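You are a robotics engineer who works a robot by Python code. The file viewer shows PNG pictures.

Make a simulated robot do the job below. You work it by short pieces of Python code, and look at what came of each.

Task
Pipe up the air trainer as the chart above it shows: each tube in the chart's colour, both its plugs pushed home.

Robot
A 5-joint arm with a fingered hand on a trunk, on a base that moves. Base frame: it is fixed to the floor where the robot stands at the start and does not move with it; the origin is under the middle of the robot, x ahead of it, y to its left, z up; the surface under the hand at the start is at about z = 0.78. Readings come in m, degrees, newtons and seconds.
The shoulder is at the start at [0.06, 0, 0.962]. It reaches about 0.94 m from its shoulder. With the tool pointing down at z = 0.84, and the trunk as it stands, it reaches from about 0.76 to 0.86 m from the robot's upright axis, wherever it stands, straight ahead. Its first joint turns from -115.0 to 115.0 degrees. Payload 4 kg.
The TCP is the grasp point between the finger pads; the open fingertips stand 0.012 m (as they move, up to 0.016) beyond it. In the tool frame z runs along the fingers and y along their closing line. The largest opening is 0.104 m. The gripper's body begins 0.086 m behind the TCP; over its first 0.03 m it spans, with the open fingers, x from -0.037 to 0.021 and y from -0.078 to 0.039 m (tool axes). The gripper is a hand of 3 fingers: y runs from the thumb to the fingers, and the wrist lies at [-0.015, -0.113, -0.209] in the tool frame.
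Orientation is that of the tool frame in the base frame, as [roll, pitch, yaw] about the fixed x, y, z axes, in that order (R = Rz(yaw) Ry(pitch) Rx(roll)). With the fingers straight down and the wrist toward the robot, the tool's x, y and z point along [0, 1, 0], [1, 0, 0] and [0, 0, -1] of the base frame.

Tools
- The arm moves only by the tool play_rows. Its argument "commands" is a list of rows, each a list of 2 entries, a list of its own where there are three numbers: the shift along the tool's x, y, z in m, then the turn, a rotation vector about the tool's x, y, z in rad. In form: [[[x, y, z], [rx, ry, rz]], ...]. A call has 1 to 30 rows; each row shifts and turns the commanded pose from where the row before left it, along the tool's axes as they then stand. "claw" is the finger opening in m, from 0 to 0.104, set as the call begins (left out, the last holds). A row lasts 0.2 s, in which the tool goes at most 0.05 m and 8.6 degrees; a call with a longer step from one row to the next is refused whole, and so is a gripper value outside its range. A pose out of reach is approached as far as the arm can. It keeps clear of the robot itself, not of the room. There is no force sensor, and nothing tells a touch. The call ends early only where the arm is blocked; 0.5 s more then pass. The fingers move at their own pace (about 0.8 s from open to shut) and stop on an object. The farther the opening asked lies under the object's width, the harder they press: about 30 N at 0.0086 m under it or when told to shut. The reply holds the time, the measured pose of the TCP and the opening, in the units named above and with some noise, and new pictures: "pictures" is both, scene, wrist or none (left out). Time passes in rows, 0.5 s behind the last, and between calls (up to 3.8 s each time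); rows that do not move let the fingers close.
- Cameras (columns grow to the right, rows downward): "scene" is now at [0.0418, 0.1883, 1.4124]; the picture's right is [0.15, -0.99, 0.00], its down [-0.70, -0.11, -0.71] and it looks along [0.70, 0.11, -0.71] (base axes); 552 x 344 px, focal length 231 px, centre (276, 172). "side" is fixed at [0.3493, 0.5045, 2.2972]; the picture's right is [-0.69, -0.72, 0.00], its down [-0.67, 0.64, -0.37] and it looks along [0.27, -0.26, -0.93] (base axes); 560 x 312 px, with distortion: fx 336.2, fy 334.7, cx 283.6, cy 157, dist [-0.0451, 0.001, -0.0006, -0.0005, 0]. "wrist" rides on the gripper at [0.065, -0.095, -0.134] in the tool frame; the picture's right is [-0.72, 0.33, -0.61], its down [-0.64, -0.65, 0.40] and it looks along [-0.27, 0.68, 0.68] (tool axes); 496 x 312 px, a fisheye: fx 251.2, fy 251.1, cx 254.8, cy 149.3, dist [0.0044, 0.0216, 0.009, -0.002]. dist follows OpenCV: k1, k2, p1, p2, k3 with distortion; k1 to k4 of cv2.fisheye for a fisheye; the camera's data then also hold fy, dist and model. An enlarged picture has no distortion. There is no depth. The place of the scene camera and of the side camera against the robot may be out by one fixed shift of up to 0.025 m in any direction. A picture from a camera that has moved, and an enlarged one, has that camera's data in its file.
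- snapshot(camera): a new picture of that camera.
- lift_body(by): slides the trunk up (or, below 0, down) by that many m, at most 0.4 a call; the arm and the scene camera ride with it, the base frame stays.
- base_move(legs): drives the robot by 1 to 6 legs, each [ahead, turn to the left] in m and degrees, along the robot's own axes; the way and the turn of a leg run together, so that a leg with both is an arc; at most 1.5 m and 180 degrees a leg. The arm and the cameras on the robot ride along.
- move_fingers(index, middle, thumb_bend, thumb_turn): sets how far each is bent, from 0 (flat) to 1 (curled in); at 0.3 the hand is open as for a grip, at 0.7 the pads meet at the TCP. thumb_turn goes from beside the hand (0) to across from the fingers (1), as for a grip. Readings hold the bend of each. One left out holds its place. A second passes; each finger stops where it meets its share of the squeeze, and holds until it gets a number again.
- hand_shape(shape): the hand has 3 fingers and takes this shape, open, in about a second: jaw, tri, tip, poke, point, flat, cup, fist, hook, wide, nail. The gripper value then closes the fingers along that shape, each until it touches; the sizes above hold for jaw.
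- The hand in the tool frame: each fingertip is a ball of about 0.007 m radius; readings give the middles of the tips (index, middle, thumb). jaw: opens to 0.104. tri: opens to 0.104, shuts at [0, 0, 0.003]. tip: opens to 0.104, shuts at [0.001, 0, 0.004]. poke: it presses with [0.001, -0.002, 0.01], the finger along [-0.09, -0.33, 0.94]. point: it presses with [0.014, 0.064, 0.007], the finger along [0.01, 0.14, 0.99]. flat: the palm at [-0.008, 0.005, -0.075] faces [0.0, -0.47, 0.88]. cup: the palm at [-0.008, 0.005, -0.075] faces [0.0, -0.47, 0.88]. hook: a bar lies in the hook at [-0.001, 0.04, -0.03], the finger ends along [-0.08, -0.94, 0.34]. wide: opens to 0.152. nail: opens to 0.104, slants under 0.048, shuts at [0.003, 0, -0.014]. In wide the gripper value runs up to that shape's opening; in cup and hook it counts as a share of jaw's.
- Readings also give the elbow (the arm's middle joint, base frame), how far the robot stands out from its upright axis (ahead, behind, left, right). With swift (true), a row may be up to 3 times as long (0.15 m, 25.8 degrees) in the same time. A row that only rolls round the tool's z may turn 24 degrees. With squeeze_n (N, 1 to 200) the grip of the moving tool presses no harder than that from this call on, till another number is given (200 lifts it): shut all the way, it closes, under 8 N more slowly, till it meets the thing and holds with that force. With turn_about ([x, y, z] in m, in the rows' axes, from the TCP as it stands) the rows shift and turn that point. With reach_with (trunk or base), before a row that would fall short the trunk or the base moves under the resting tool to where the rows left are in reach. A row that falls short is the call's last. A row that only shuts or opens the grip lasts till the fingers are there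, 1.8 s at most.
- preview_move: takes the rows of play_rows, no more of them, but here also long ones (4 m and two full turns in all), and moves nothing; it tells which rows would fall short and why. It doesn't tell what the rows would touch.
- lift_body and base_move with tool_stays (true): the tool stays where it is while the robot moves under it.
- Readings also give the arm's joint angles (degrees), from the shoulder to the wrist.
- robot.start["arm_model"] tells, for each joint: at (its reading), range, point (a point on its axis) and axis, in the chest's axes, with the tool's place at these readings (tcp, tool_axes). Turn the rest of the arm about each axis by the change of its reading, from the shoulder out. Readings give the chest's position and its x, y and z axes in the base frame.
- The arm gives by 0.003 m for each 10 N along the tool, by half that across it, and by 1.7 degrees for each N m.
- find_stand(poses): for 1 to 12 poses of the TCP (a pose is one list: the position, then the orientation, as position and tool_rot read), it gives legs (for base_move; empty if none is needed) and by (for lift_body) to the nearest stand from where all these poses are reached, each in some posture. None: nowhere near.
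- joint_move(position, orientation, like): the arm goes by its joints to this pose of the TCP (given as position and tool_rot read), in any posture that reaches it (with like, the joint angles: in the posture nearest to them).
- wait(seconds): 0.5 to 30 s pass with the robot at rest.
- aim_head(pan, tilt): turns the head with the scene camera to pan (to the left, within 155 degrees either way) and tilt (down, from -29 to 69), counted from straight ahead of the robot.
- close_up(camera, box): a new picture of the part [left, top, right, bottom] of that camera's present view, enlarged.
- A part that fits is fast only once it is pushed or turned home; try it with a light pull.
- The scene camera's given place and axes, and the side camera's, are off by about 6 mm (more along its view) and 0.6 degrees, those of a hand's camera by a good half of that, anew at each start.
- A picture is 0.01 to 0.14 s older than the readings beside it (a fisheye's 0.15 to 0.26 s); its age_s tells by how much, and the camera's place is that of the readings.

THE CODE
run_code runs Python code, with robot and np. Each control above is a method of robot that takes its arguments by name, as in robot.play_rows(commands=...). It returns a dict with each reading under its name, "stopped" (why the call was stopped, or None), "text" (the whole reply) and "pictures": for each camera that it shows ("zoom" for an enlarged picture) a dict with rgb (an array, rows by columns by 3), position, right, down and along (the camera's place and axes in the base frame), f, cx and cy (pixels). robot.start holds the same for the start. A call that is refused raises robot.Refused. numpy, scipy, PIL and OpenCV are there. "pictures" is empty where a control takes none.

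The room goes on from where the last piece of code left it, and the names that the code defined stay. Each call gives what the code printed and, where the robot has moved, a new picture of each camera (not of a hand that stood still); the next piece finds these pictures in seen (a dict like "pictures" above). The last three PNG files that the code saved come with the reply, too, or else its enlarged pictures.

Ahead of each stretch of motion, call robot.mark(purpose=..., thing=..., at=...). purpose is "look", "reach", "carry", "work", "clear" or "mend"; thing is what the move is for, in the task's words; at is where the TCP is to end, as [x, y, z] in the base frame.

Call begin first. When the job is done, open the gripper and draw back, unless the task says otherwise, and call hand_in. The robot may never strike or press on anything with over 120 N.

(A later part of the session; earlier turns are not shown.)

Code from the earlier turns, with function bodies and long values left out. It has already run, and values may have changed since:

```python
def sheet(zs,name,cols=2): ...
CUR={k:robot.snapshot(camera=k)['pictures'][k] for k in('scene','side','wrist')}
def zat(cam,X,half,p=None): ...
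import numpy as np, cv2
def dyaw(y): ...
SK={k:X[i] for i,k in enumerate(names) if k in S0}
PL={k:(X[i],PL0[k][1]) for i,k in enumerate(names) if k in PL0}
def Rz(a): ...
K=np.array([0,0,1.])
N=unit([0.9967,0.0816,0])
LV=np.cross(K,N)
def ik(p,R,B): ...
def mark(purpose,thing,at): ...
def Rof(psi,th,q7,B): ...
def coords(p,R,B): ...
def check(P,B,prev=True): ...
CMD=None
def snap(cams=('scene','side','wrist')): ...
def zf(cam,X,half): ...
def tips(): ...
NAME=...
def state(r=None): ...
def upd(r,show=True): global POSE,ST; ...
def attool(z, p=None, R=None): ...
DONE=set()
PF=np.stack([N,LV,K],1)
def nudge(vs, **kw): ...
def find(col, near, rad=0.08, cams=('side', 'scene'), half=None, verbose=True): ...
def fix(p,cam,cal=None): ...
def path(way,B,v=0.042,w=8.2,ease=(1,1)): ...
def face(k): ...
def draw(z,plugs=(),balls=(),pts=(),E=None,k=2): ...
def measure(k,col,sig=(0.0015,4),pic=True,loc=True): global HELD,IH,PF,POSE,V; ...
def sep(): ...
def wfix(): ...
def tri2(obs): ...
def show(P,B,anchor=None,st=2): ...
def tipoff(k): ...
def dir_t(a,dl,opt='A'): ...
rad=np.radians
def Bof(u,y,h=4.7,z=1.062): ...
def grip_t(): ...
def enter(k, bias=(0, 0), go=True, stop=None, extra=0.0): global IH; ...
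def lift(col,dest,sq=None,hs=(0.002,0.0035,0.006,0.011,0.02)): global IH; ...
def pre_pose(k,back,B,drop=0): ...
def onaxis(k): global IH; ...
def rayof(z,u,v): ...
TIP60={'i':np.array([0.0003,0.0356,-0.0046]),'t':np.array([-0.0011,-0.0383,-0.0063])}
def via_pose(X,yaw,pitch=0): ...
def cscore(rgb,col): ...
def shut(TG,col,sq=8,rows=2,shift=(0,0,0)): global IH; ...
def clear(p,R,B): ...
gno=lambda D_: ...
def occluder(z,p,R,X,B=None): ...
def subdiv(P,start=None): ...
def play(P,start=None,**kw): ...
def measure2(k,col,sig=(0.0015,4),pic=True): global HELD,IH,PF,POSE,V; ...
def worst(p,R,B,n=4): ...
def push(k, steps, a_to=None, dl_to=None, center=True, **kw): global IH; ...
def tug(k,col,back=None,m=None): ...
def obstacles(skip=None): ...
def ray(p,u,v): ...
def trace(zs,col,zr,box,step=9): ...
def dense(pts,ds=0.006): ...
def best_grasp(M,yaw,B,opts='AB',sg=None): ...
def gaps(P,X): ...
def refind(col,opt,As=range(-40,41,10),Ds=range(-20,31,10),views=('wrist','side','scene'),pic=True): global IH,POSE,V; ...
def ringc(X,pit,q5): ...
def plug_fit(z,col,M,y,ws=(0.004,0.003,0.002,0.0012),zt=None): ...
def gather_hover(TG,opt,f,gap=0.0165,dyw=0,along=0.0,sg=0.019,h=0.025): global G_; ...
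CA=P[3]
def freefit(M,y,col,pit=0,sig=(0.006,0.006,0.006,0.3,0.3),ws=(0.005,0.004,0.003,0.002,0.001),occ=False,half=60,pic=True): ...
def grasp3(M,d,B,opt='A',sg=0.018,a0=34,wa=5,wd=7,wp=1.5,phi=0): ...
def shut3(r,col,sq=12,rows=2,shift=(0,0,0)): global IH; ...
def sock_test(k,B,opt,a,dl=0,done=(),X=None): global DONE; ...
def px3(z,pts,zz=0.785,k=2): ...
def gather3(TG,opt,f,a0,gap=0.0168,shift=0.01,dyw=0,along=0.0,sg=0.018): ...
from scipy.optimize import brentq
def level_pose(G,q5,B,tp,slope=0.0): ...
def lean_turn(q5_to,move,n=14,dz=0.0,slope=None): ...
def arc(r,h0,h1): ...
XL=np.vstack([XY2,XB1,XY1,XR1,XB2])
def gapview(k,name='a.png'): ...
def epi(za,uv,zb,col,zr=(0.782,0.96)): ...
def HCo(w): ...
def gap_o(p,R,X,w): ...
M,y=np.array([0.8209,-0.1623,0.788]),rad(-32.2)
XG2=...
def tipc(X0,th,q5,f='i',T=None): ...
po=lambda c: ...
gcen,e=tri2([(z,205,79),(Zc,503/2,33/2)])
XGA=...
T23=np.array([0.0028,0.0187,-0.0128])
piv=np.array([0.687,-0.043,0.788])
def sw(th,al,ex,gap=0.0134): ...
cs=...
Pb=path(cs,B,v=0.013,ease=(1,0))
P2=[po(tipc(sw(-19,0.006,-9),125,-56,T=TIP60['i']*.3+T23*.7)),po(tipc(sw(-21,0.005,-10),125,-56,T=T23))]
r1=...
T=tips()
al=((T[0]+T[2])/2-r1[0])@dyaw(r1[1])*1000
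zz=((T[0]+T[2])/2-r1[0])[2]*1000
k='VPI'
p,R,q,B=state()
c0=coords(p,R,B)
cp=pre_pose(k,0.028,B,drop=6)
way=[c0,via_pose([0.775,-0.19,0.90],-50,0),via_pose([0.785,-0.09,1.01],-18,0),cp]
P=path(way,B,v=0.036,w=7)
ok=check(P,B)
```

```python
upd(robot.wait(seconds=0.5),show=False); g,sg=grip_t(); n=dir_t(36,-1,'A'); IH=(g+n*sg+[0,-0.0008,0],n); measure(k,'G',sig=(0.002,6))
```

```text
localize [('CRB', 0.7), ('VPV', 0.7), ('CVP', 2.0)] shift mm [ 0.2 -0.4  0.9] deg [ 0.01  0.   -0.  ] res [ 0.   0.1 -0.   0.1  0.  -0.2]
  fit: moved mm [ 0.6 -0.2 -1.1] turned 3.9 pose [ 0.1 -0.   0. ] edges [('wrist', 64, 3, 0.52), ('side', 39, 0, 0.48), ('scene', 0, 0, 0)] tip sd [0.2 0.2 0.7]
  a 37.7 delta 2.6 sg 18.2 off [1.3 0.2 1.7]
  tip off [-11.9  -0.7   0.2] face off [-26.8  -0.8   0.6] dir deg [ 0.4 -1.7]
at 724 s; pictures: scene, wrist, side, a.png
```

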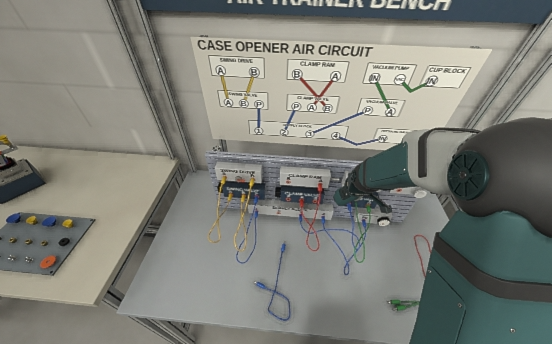

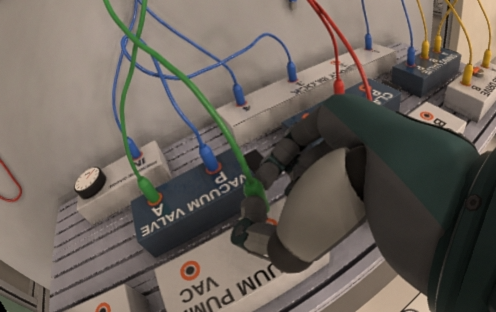

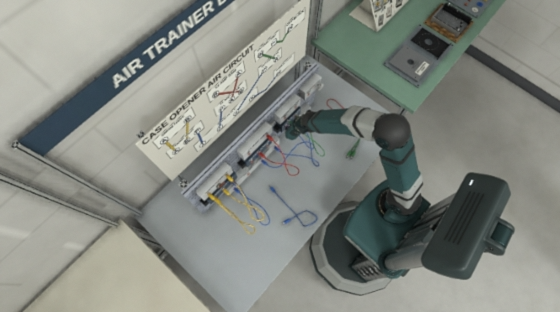

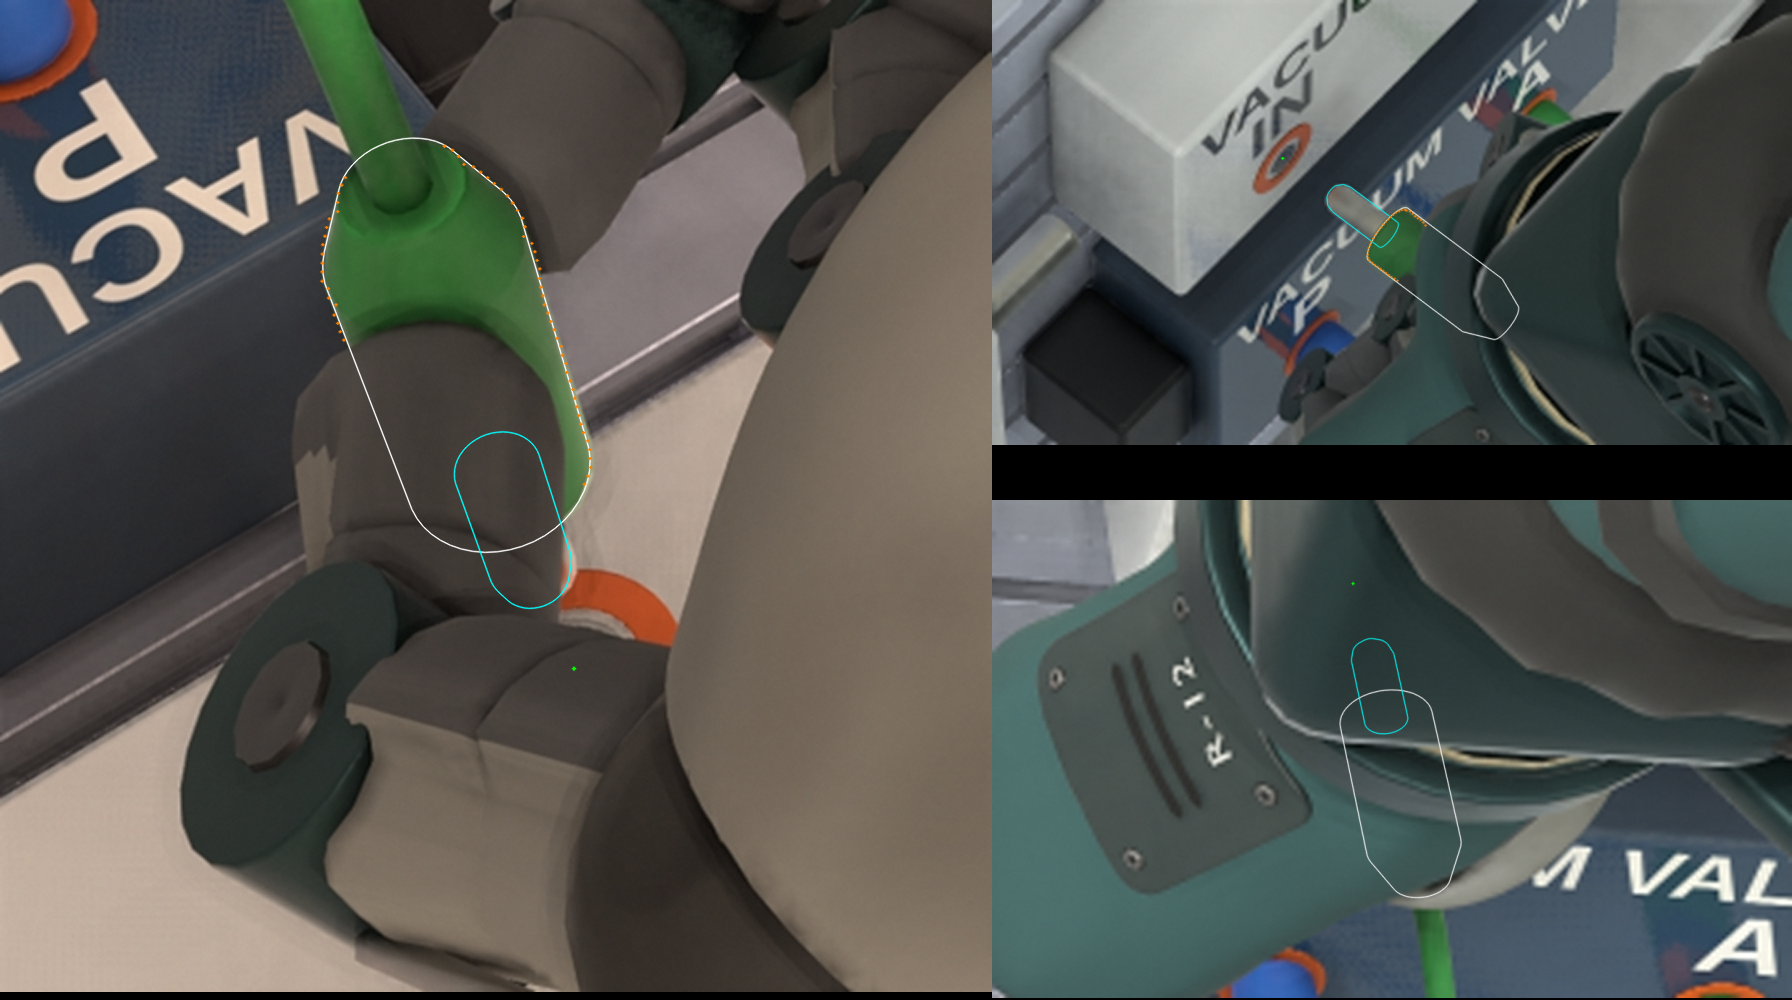

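```python
enter(k); onaxis(k); print(face(k).round(1),tipoff(k).round(1))
nudge([[2.5,0,0]]*3); wfix(); measure(k,'G',sig=(0.0015,3))
```

```text
rows 4 min table 0.221 panel 0.015 far 0.000 qmin [  -4.   22.  118.    7. -112.] qmax [  -4.   23.  119.    8. -112.]
every row is in reach
  t 725.5 p [0.8266 0.0289 1.0212] q [  -4.   24.  118.    8. -112.] sep 23.1 give mm [-1.1  1.3 -1.5]
[-10.9   0.6  -0.7] [ 4.1  0.  -0. ]
  t 726.6 p [0.8328 0.0299 1.0213] q [  -4.   24.  116.    8. -112.] sep 24.1 give mm [-2.3  1.8 -1.4]
  localize [('CRB', 0.7), ('VPI', 2.0), ('VPV', 0.7), ('CUP', 0.7), ('CVP', 2.0), ('CVB', 0.7)] shift mm [ 0.  -1.1  0.8] deg [-0.07 -0.   -0.01] res [ 0.3  0.1  0.3  0.3  0.1 -0.1 -0.1  0.1 -0.8 -0.2 -0.3  0. ]
  fit: moved mm [ 1.2  0.3 -0.3] turned 1.8 pose [-0.2 -0.  -0.1] edges [('wrist', 60, 4, 0.63), ('side', 25, 0, 0.39), ('scene', 0, 0, 0)] tip sd [0.3 0.2 0.6]
  a 36.7 delta 0.7 sg 18.3 off [ 1.4 -0.4  1.9]
  tip off [ 8.9  0.3 -0.2] face off [-6.1  0.4 -0.7] dir deg [-0.4  1.9]
at 727 s; pictures: scene, wrist, side, a.png
```

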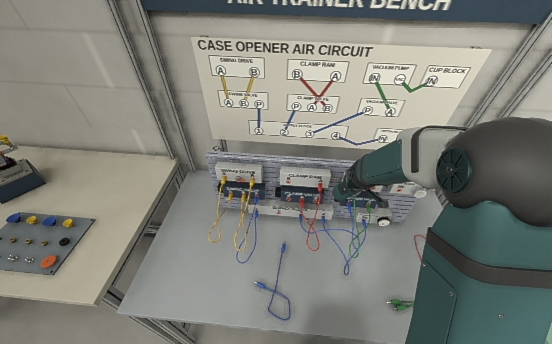

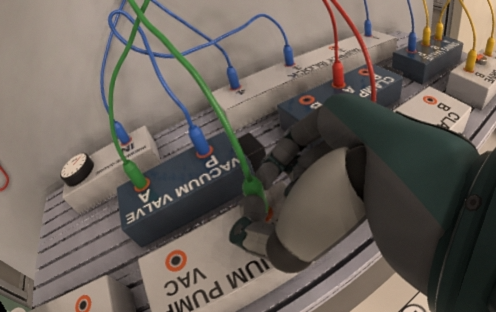

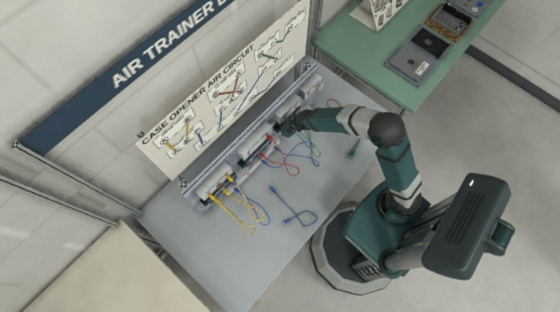

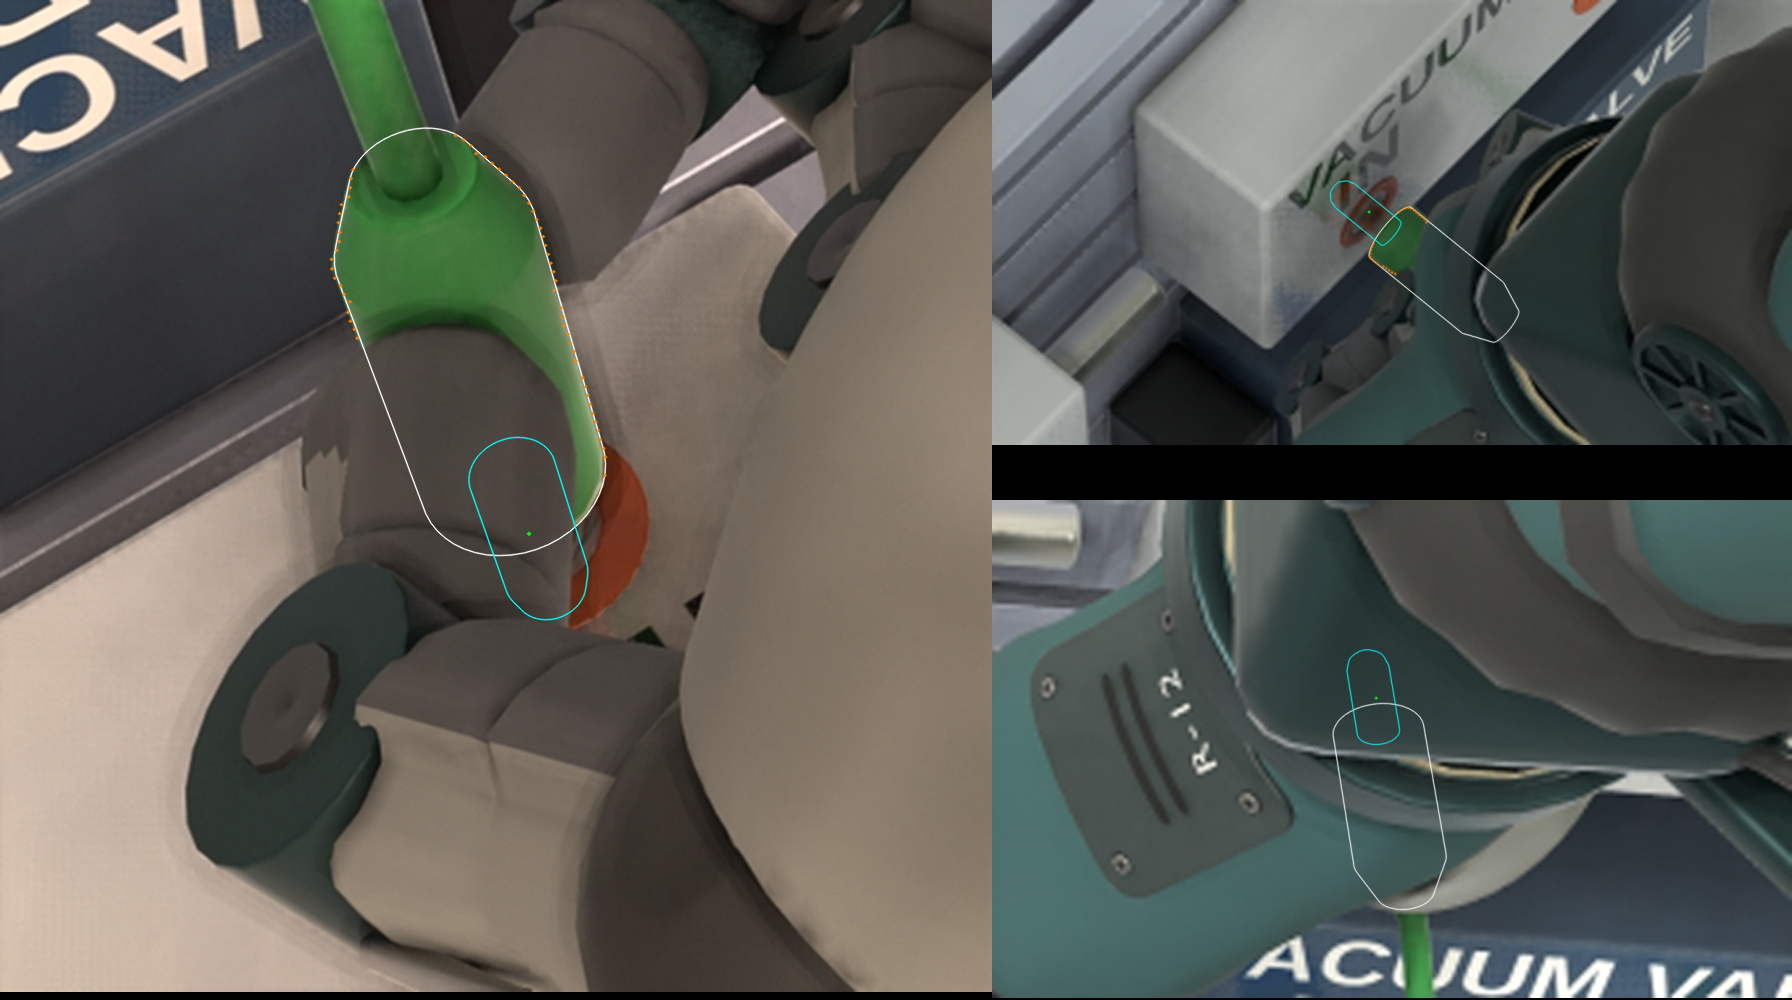

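```python
nudge([[1.5,0,0],[3.2,0,0],[3.3,0,0],[3.3,0,0]],claw=0.0,squeeze_n=27); wfix(); measure(k,'G',sig=(0.002,3))
```

```text
t 727.8 p [0.8395 0.0304 1.0206] q [  -4.   26.  115.    9. -112.] sep 21.2 give mm [-6.9  1.9 -2.1]
  localize [('CRB', 0.7), ('VPI', 2.0), ('VPV', 0.7), ('CUP', 0.7), ('CVP', 2.0), ('CVB', 0.7)] shift mm [-1.9 -0.7  1.7] deg [-0.01 -0.1  -0.03] res [ 0.6 -0.4  0.5  0.1  0.3  0.1 -0.5 -0.3 -0.9 -0.1 -0.4  0.5]
  fit: moved mm [ 0.  -0.   0.6] turned 2.7 pose [ 0.2 -0.2  0.1] edges [('wrist', 54, 9, 0.64), ('side', 18, 0, 0.44), ('scene', 0, 0, 0)] tip sd [0.3 0.3 0.8]
  a 36.0 delta -2.0 sg 19.4 off [ 1.3 -0.2  1.8]
  tip off [14.6 -0.5  1.2] face off [-0.4 -0.   0.2] dir deg [-1.8  4. ]
at 728 s; pictures: scene, wrist, side, a.png
```

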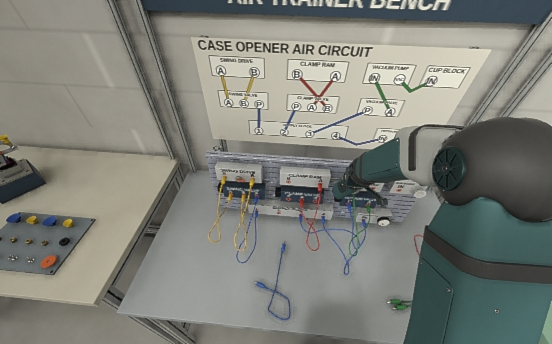

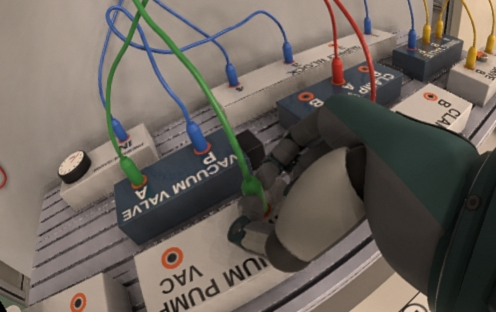

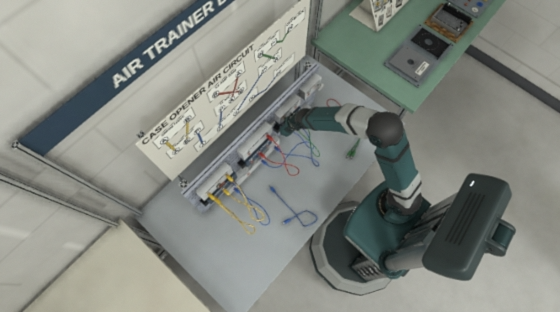

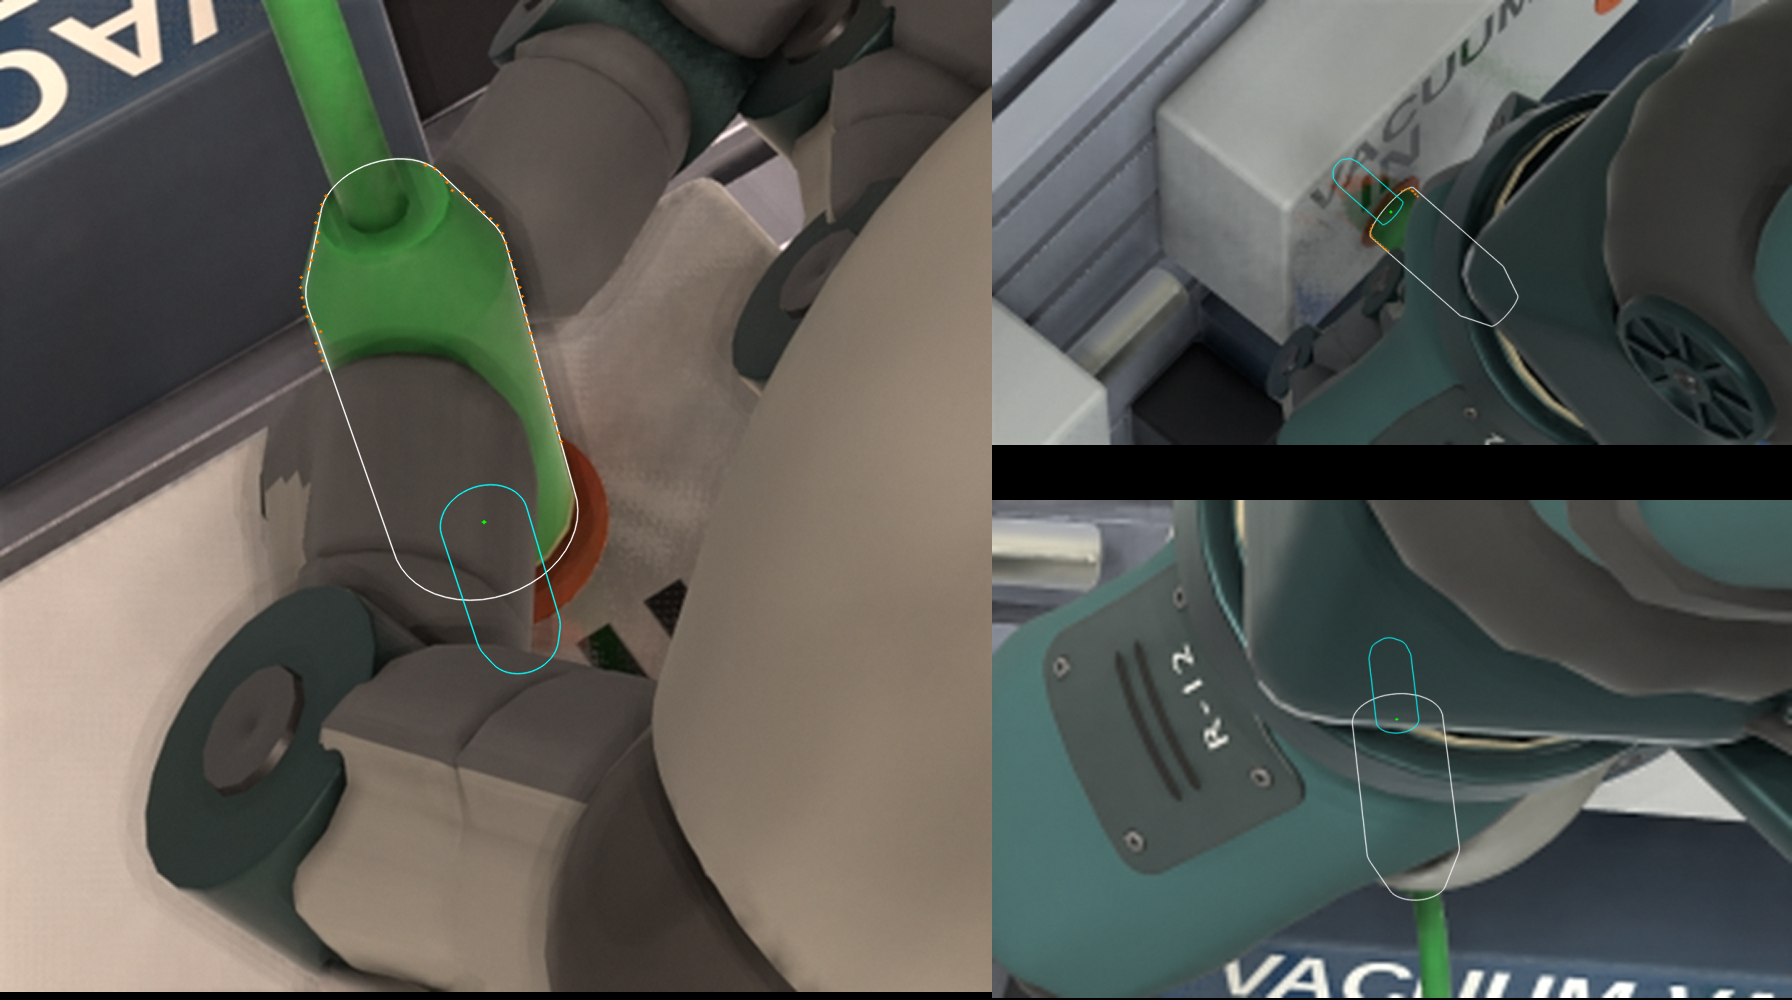

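```python
upd(robot.wait(seconds=0.5),show=False); measure(k,'G',sig=(0.002,3)); print((state()[0]-CA[0])@PF*1000)
z=attool(zf('wrist',SK[k]-N*0.002,17)); z2=zf('side',SK[k],6); sheet([z,z2],'b.png',2)
```

```text
localize [('CRB', 0.7), ('VPI', 2.0), ('VPV', 0.7), ('CUP', 0.7), ('CVP', 2.0), ('CVB', 0.7)] shift mm [ 0.2 -0.8  1.5] deg [-0.04 -0.03 -0.02] res [ 0.5 -0.1  0.   0.2  0.5  0.1 -0.4 -0.3 -0.8 -0.2 -0.5  0.2]
  fit: moved mm [ 0.9 -0.5 -0.9] turned 1.8 pose [-0.2 -0.2 -0. ] edges [('wrist', 55, 8, 0.51), ('side', 21, 0, 0.49), ('scene', 0, 0, 0)] tip sd [0.3 0.3 0.9]
  a 36.2 delta -0.2 sg 18.1 off [ 1.2 -0.7  1.6]
  tip off [14.8 -0.2  0.5] face off [-0.2 -0.  -0.2] dir deg [-0.6  2.6]
[-7.0696  1.0642 -0.6119]
at 728 s; pictures: scene, wrist, side, a.png, b.png
```

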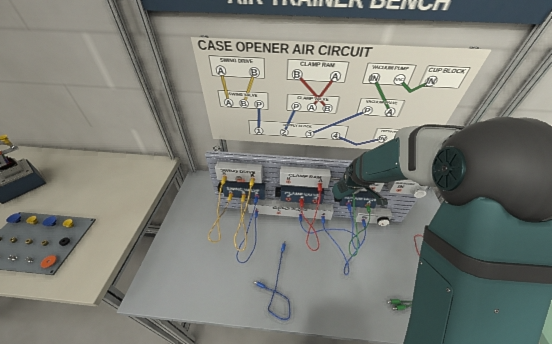

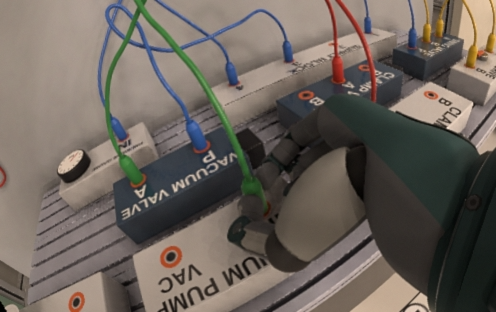

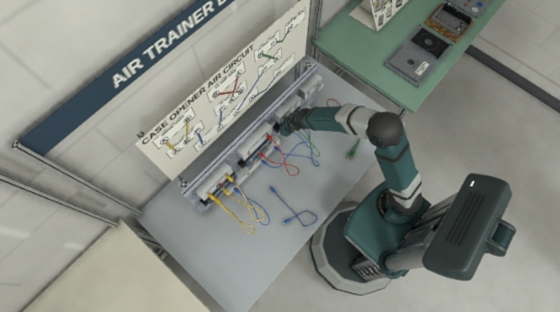

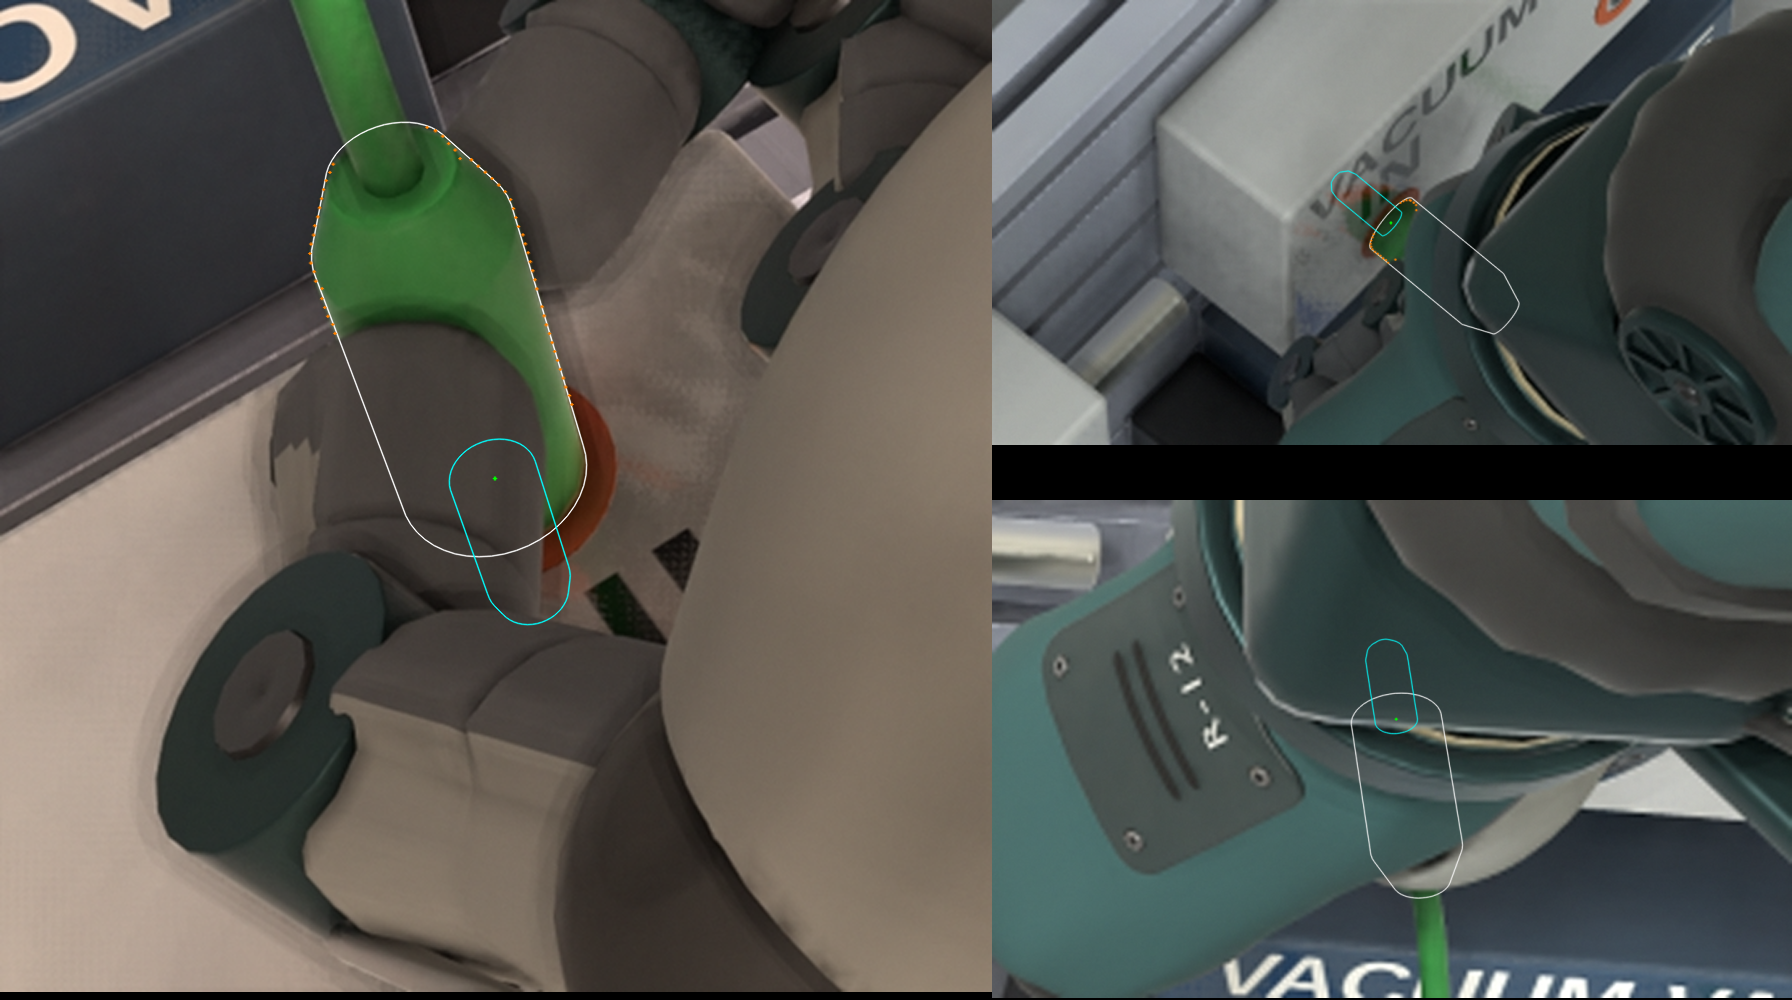

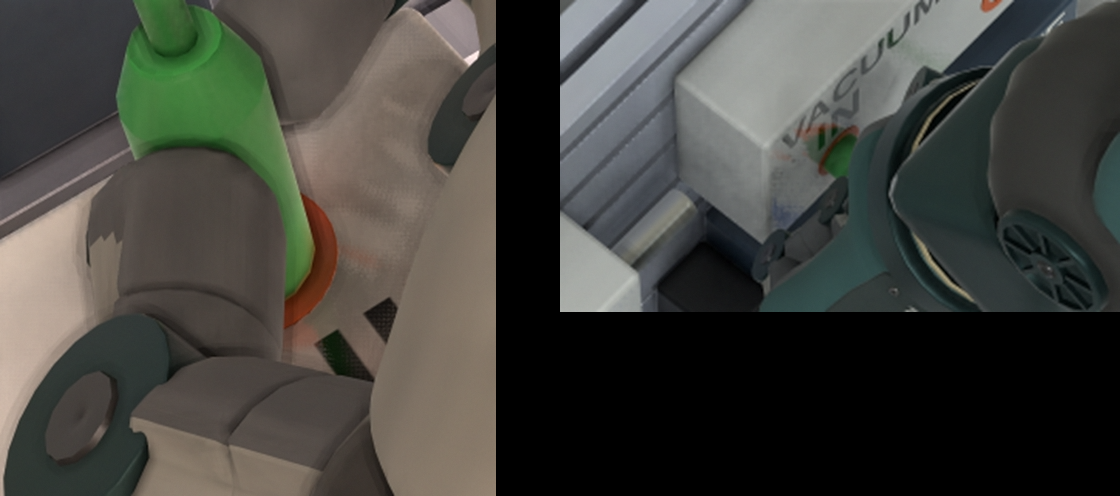

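```python
tug(k,'G',back=12.5,m=measure); print(len(DONE))
Xc=SK['CUP']-LV*0.06; z1=zf('side',Xc,14); z2=fix(zat('scene',Xc,20,fix(CUR['scene'],'scene')),'scene'); z3=attool(zf('wrist',Xc,45))
sheet([draw(z1,k=1,pts=[SK['CUP']]),draw(z2,k=1,pts=[SK['CUP']]),draw(z3,k=1,pts=[SK['CUP']])],'b.png',3)
```

```text
t 729.3 p [0.8359 0.0297 1.0223] q [  -4.   24.  116.    8. -112.] sep 22.1 give mm [ 2.   1.4 -0.4]
  localize [('CRB', 0.7), ('VPV', 0.7), ('CUP', 0.7), ('CVP', 2.0), ('CVB', 0.7)] shift mm [ 1.  -0.6  0.6] deg [-0.03  0.01  0.01] res [ 0.4  0.2  0.2  0.2 -0.1 -0.1 -0.6 -0.1 -0.5 -0. ]
  fit: moved mm [-1.7  0.   1.6] turned 2.1 pose [-0.1  0.1 -0.1] edges [('wrist', 47, 1, 0.64), ('side', 30, 0, 0.65), ('scene', 0, 0, 0)] tip sd [0.3 0.4 0.9]
  a 36.2 delta 1.9 sg 18.9 off [ 1.5 -0.3  2.1]
  tip off [14.6  0.1  0.3] face off [-0.4 -0.  -0.1] dir deg [0.6 1.6]
  holds VPI
14
at 729 s; pictures: scene, wrist, side, b.png
```

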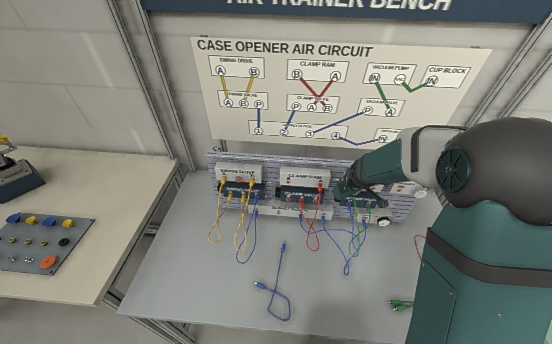

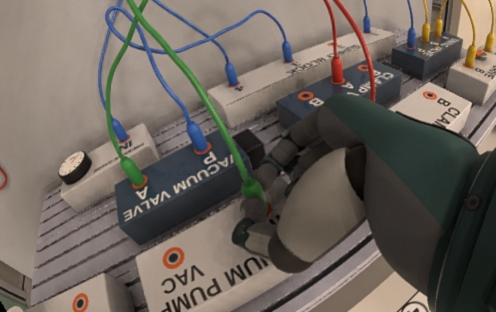

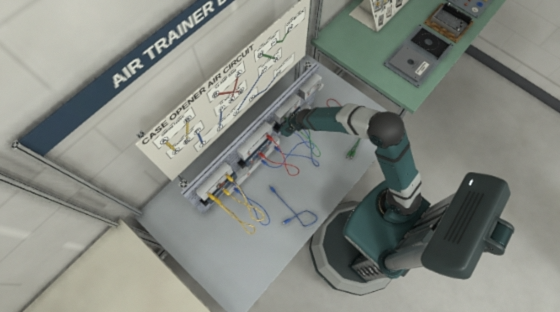

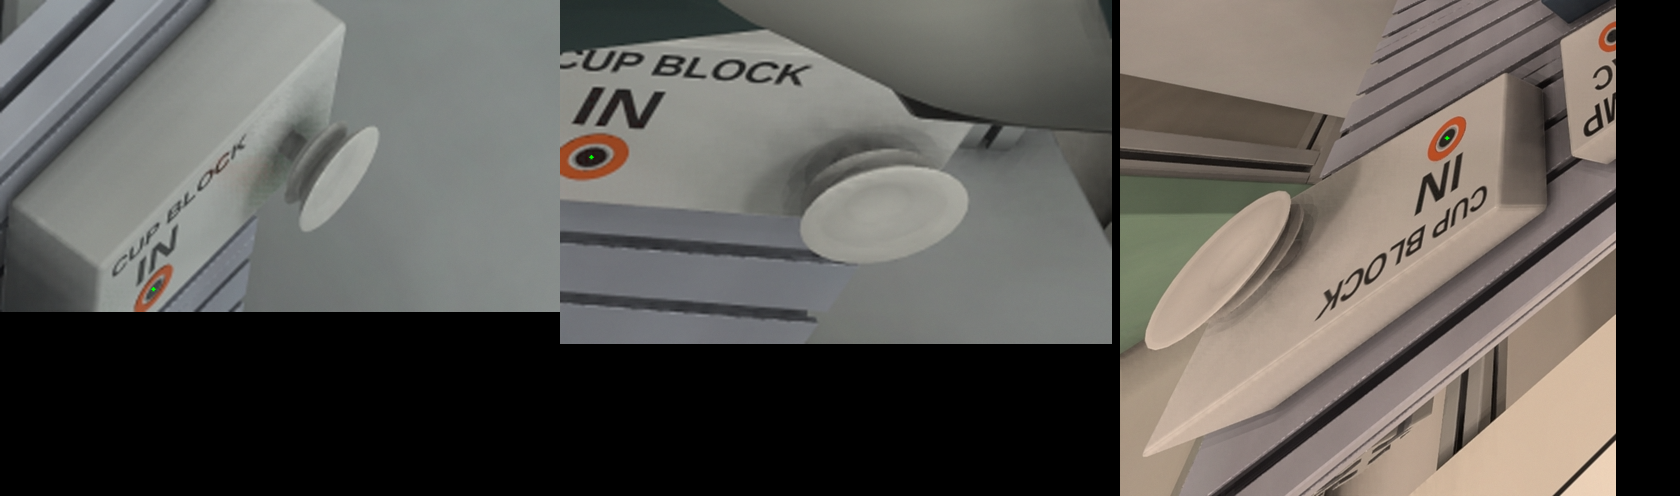

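```python
cc,e=tri2([(z1,340,179),(z2,884-560,214),(z3,1218-1120,271)]); print(cc,e,(cc-SK['CUP'])@PF)
rc=0.0185
def obstacles(skip=None):
    m=(SK['SDA']+SK['SDB'])/2
    C=[m+N*0.004,m-N*0.008-LV*0.008,m-N*0.008-LV*0.016,m-N*0.008-LV*0.022]; r=[0.015,0.004,0.004,0.004]
    for t in np.linspace(0,2*np.pi,16,endpoint=False):
        v=LV*np.cos(t)+K*np.sin(t)
        for c_,u,rr in((cc,0.002,rc-0.002),(cc,0.002,0.008),(cc,0.010,0.012),(gcen,0.003,0.019),(gcen,0.003,0.009),(gcen,0.009,0.019)): C.append(c_+N*u+v*rr); r.append(0.003)
    for k in DONE:
        if k==skip: continue
        for t,rr in((0.008,.007),(0.022,.007),(0.036,.004),(0.05,.003)): C.append(SK[k]-N*t); r.append(rr)
    return np.array(C),np.array(r)
ring=[cc+(LV*np.cos(t)+K*np.sin(t))*rc for t in np.linspace(0,6.28,16)]; sheet([draw(z,k=1,pts=ring) for z in(z1,z2,z3)],'b.png',3)
for Bt in(state()[3],Bof(0.23,-0.2,z=1.182),Bof(0.23,-0.42,z=1.182)):
    print(Bt.round(2))
    for k_,dn in(('CUP',()),('VPV',('CUP',)),('CUP',('VPV',))):
        for opt in 'AB': print('  ',k_,opt,dn,sock_test(k_,Bt,opt,22,done=dn),sock_test(k_,Bt,opt,32,done=dn))
```

```text
[ 0.8416 -0.1828  1.0405] [array([0.4, 1. ]), array([ 1.2, -2.1]), array([ 0.7, -1.3])] [-0.0209 -0.0582  0.0112]
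[0.22 0.01 1.18 0.02]
   CUP A () ([(-1, 107, 3), (24, 106, 3)], array([  12.,   32.,   99.,   31., -120.]), 0) ([(3, 105, 3), (27, 105, 3)], array([  12.,   29.,  107.,   18., -128.]), 0)
   CUP B () ([(-2, 156, 5), (25, 154, 5)], array([ 18.,  31., 103.,  27.,  81.]), 0) ([(3, 154, 5), (26, 153, 5)], array([ 18.,  28., 111.,  14.,  87.]), 0)
   VPV A ('CUP',) ([(-1, 70, 3), (5, 71, 3)], array([   3.,   30.,  102.,   30., -111.]), 0) ([(3, 65, 3), (7, 67, 3)], array([   3.,   27.,  110.,   18., -118.]), 0)
   VPV B ('CUP',) ([(13, 104, 0), (18, 102, 0)], array([ 10.,  28., 108.,  26.,  90.]), 0) ([(14, 104, 0), (22, 102, 0)], array([  9.,  26., 115.,  14.,  97.]), 0)
   CUP A ('VPV',) ([(-1, 107, 3), (12, 106, 3)], array([  12.,   32.,   99.,   31., -120.]), 0) ([(3, 105, 3), (10, 105, 3)], array([  12.,   29.,  107.,   18., -128.]), 0)
   CUP B ('VPV',) ([(-2, 156, 5), (25, 154, 5)], array([ 18.,  31., 103.,  27.,  81.]), 0) ([(3, 154, 5), (26, 153, 5)], array([ 18.,  28., 111.,  14.,  87.]), 0)
[ 0.25 -0.2   1.18  0.08]
   CUP A () ([(-1, 111, 3), (21, 110, 3)], array([ -6.,  29., 104.,  30., -97.]), 0) ([(3, 109, 3), (22, 109, 3)], array([  -6.,   26.,  111.,   18., -104.]), 0)
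   CUP B () ([(0, 159, 1), (27, 158, 1)], array([ -0.,  26., 112.,  25., 104.]), 0) ([(7, 160, 1), (30, 159, 1)], array([ -1.,  24., 118.,  13., 112.]), 0)
   VPV A ('CUP',) ([(-4, 76, 2), (0, 75, 2)], array([-15.,  31., 100.,  31., -88.]), 0) ([(-1, 75, 3), (3, 75, 2)], array([-15.,  28., 108.,  18., -94.]), 0)
   VPV B ('CUP',) ([(13, 101, 0), (22, 100, 0)], array([-10.,  27., 111.,  25., 114.]), 0) ([(14, 100, 0), (26, 98, 0)], array([-11.,  25., 117.,  12., 122.]), 0)
   CUP A ('VPV',) ([(-1, 111, 3), (16, 110, 3)], array([ -6.,  29., 104.,  30., -97.]), 0) ([(3, 109, 3), (20, 109, 3)], array([  -6.,   26.,  111.,   18., -104.]), 0)
   CUP B ('VPV',) ([(0, 159, 1), (27, 158, 1)], array([ -0.,  26., 112.,  25., 104.]), 0) ([(7, 160, 1), (30, 159, 1)], array([ -1.,  24., 118.,  13., 112.]), 0)
[ 0.27 -0.42  1.18  0.08]
   CUP A () ([(-1, 116, 3), (19, 116, 3)], array([-27.,  37.,  90.,  33., -75.]), 0) ([(2, 116, 3), (19, 117, 3)], array([-27.,  33.,  99.,  20., -80.]), 0)
   CUP B () ([(4, 162, 1), (29, 160, 1)], array([-24.,  32., 103.,  26., 129.]), 0) ([(14, 164, 1), (35, 162, 1)], array([-24.,  30., 110.,  13., 138.]), 0)
   VPV A ('CUP',) ([(-6, 79, 2), (-2, 78, 2)], array([-34.,  43.,  80.,  37., -68.]), 0) ([(-2, 81, 2), (2, 80, 2)], array([-34.,  38.,  90.,  21., -73.]), 0)
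   VPV B ('CUP',) ([(11, 98, 0), (16, 97, 0)], array([-31.,  37.,  95.,  28., 137.]), 0) ([(5, 95, 9), (18, 94, 2)], array([-32.,  35., 103.,  13., 146.]), 0)
   CUP A ('VPV',) ([(-1, 116, 3), (15, 116, 3)], array([-27.,  37.,  90.,  33., -75.]), 0) ([(2, 116, 3), (17, 117, 3)], array([-27.,  33.,  99.,  20., -80.]), 0)
   CUP B ('VPV',) ([(4, 162, 1), (29, 160, 1)], array([-24.,  32., 103.,  26., 129.]), 0) ([(14, 164, 1), (35, 162, 1)], array([-24.,  30., 110.,  13., 138.]), 0)
at 729 s; pictures: b.png
```

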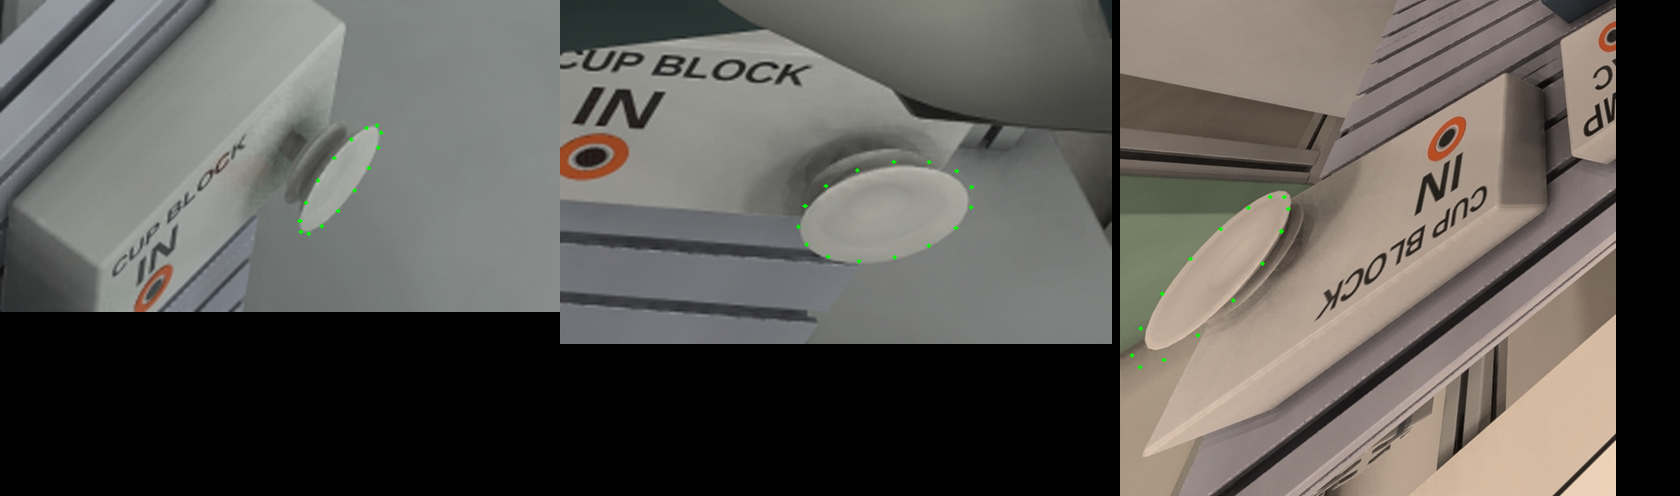

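```python
p,R,q,B=state(); snap()
for nm in('G1a','G1b'):
    fs=find('G',PL[nm][0],rad=0.012,cams=('side','scene'))
M,y=PL['G1b']; d=dyaw(y); s=np.cross(K,d); piv=np.array([0.6,-0.235,0.788]); TT23=np.array([0.0025,-0.0197,-0.0153])
def swt(th,al,ex,gap):
    Mx=piv+Rz(rad(th))@(M-piv); dd=dyaw(y+rad(th+ex)); return Mx+dd*al+np.cross(K,dd)*gap+K*0.0018
def lev(q5,T=TIP60):
    return np.degrees(brentq(lambda th:(Rof(0,th,rad(q5),np.zeros(4))@(T['i']-T['t']))[2]-0.002,rad(95),rad(175)))
way=[(swt(0,0.026,0,0.0125),-45),(swt(-3,0.023,-6,0.010),-40),(swt(-10,0.014,-9,0.0134),-30),(swt(-18,0.007,-10,0.0134),-18),(swt(-24,0.005,-10,0.0134),-10)]
XA=dense([PL['G1a'][0]-dyaw(PL['G1a'][1])*.012,PL['G1a'][0]+dyaw(PL['G1a'][1])*.027],0.003)
for X_,q5 in way:
    c_=tipc(X_,lev(q5),q5,'t'); pp=po(c_); print(X_.round(4),q5,round(lev(q5)),np.degrees(ik(*pp,B)[0]).round(0),'index',(pp[0]+pp[1]@TIP60['i']).round(3),'head %.0f'%(np.degrees(np.arctan2(pp[1][1,1],pp[1][0,1]))+90),gap_o(*pp,XA,.06),round(clear(*pp,B)[0],4))
X=np.array((0.72,0.0,0.90)); Zs=zf('side',X,42); Zc=zf('scene',X,62); sheet([draw(Zs,k=2)],'a.png',1); sheet([draw(Zc,k=2)],'b.png',1); Zw=attool(zf('wrist',np.array([0.76,0.0,0.93]),125)); sheet([draw(Zw,k=2)],'c.png',1)
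```

```text
found G side [ 0.569 -0.162  0.788] yaw 108.8 good edges 96
  found G scene [ 0.5693 -0.1626  0.788 ] yaw 108.7 good edges 93
  found G side [ 0.5834 -0.1488  0.788 ] yaw 101.0 good edges 98
  found G scene [ 0.5838 -0.1492  0.788 ] yaw 101.2 good edges 81
[ 0.5663 -0.1258  0.7898] -45 129 [ 21.  65. 144. -79. -45.] index [ 0.638 -0.107  0.792] head 104 (3, 1) 0.0088
[ 0.5773 -0.1256  0.7898] -40 132 [ 22.  62. 142. -73. -40.] index [ 0.65  -0.111  0.792] head 101 (8, 5) 0.0095
[ 0.5874 -0.1317  0.7898] -30 136 [ 24.  58. 140. -63. -30.] index [ 0.661 -0.129  0.792] head 91 (9, 5) 0.0105
[ 0.6002 -0.1375  0.7898] -18 138 [ 26.  56. 137. -54. -18.] index [ 0.673 -0.15   0.792] head 80 (18, 5) 0.0113
[ 0.6096 -0.1399  0.7898] -10 140 [ 27.  55. 135. -51. -10.] index [ 0.68  -0.161  0.792] head 72 (27, 5) 0.0117
at 729 s; pictures: a.png, b.png, c.png
```

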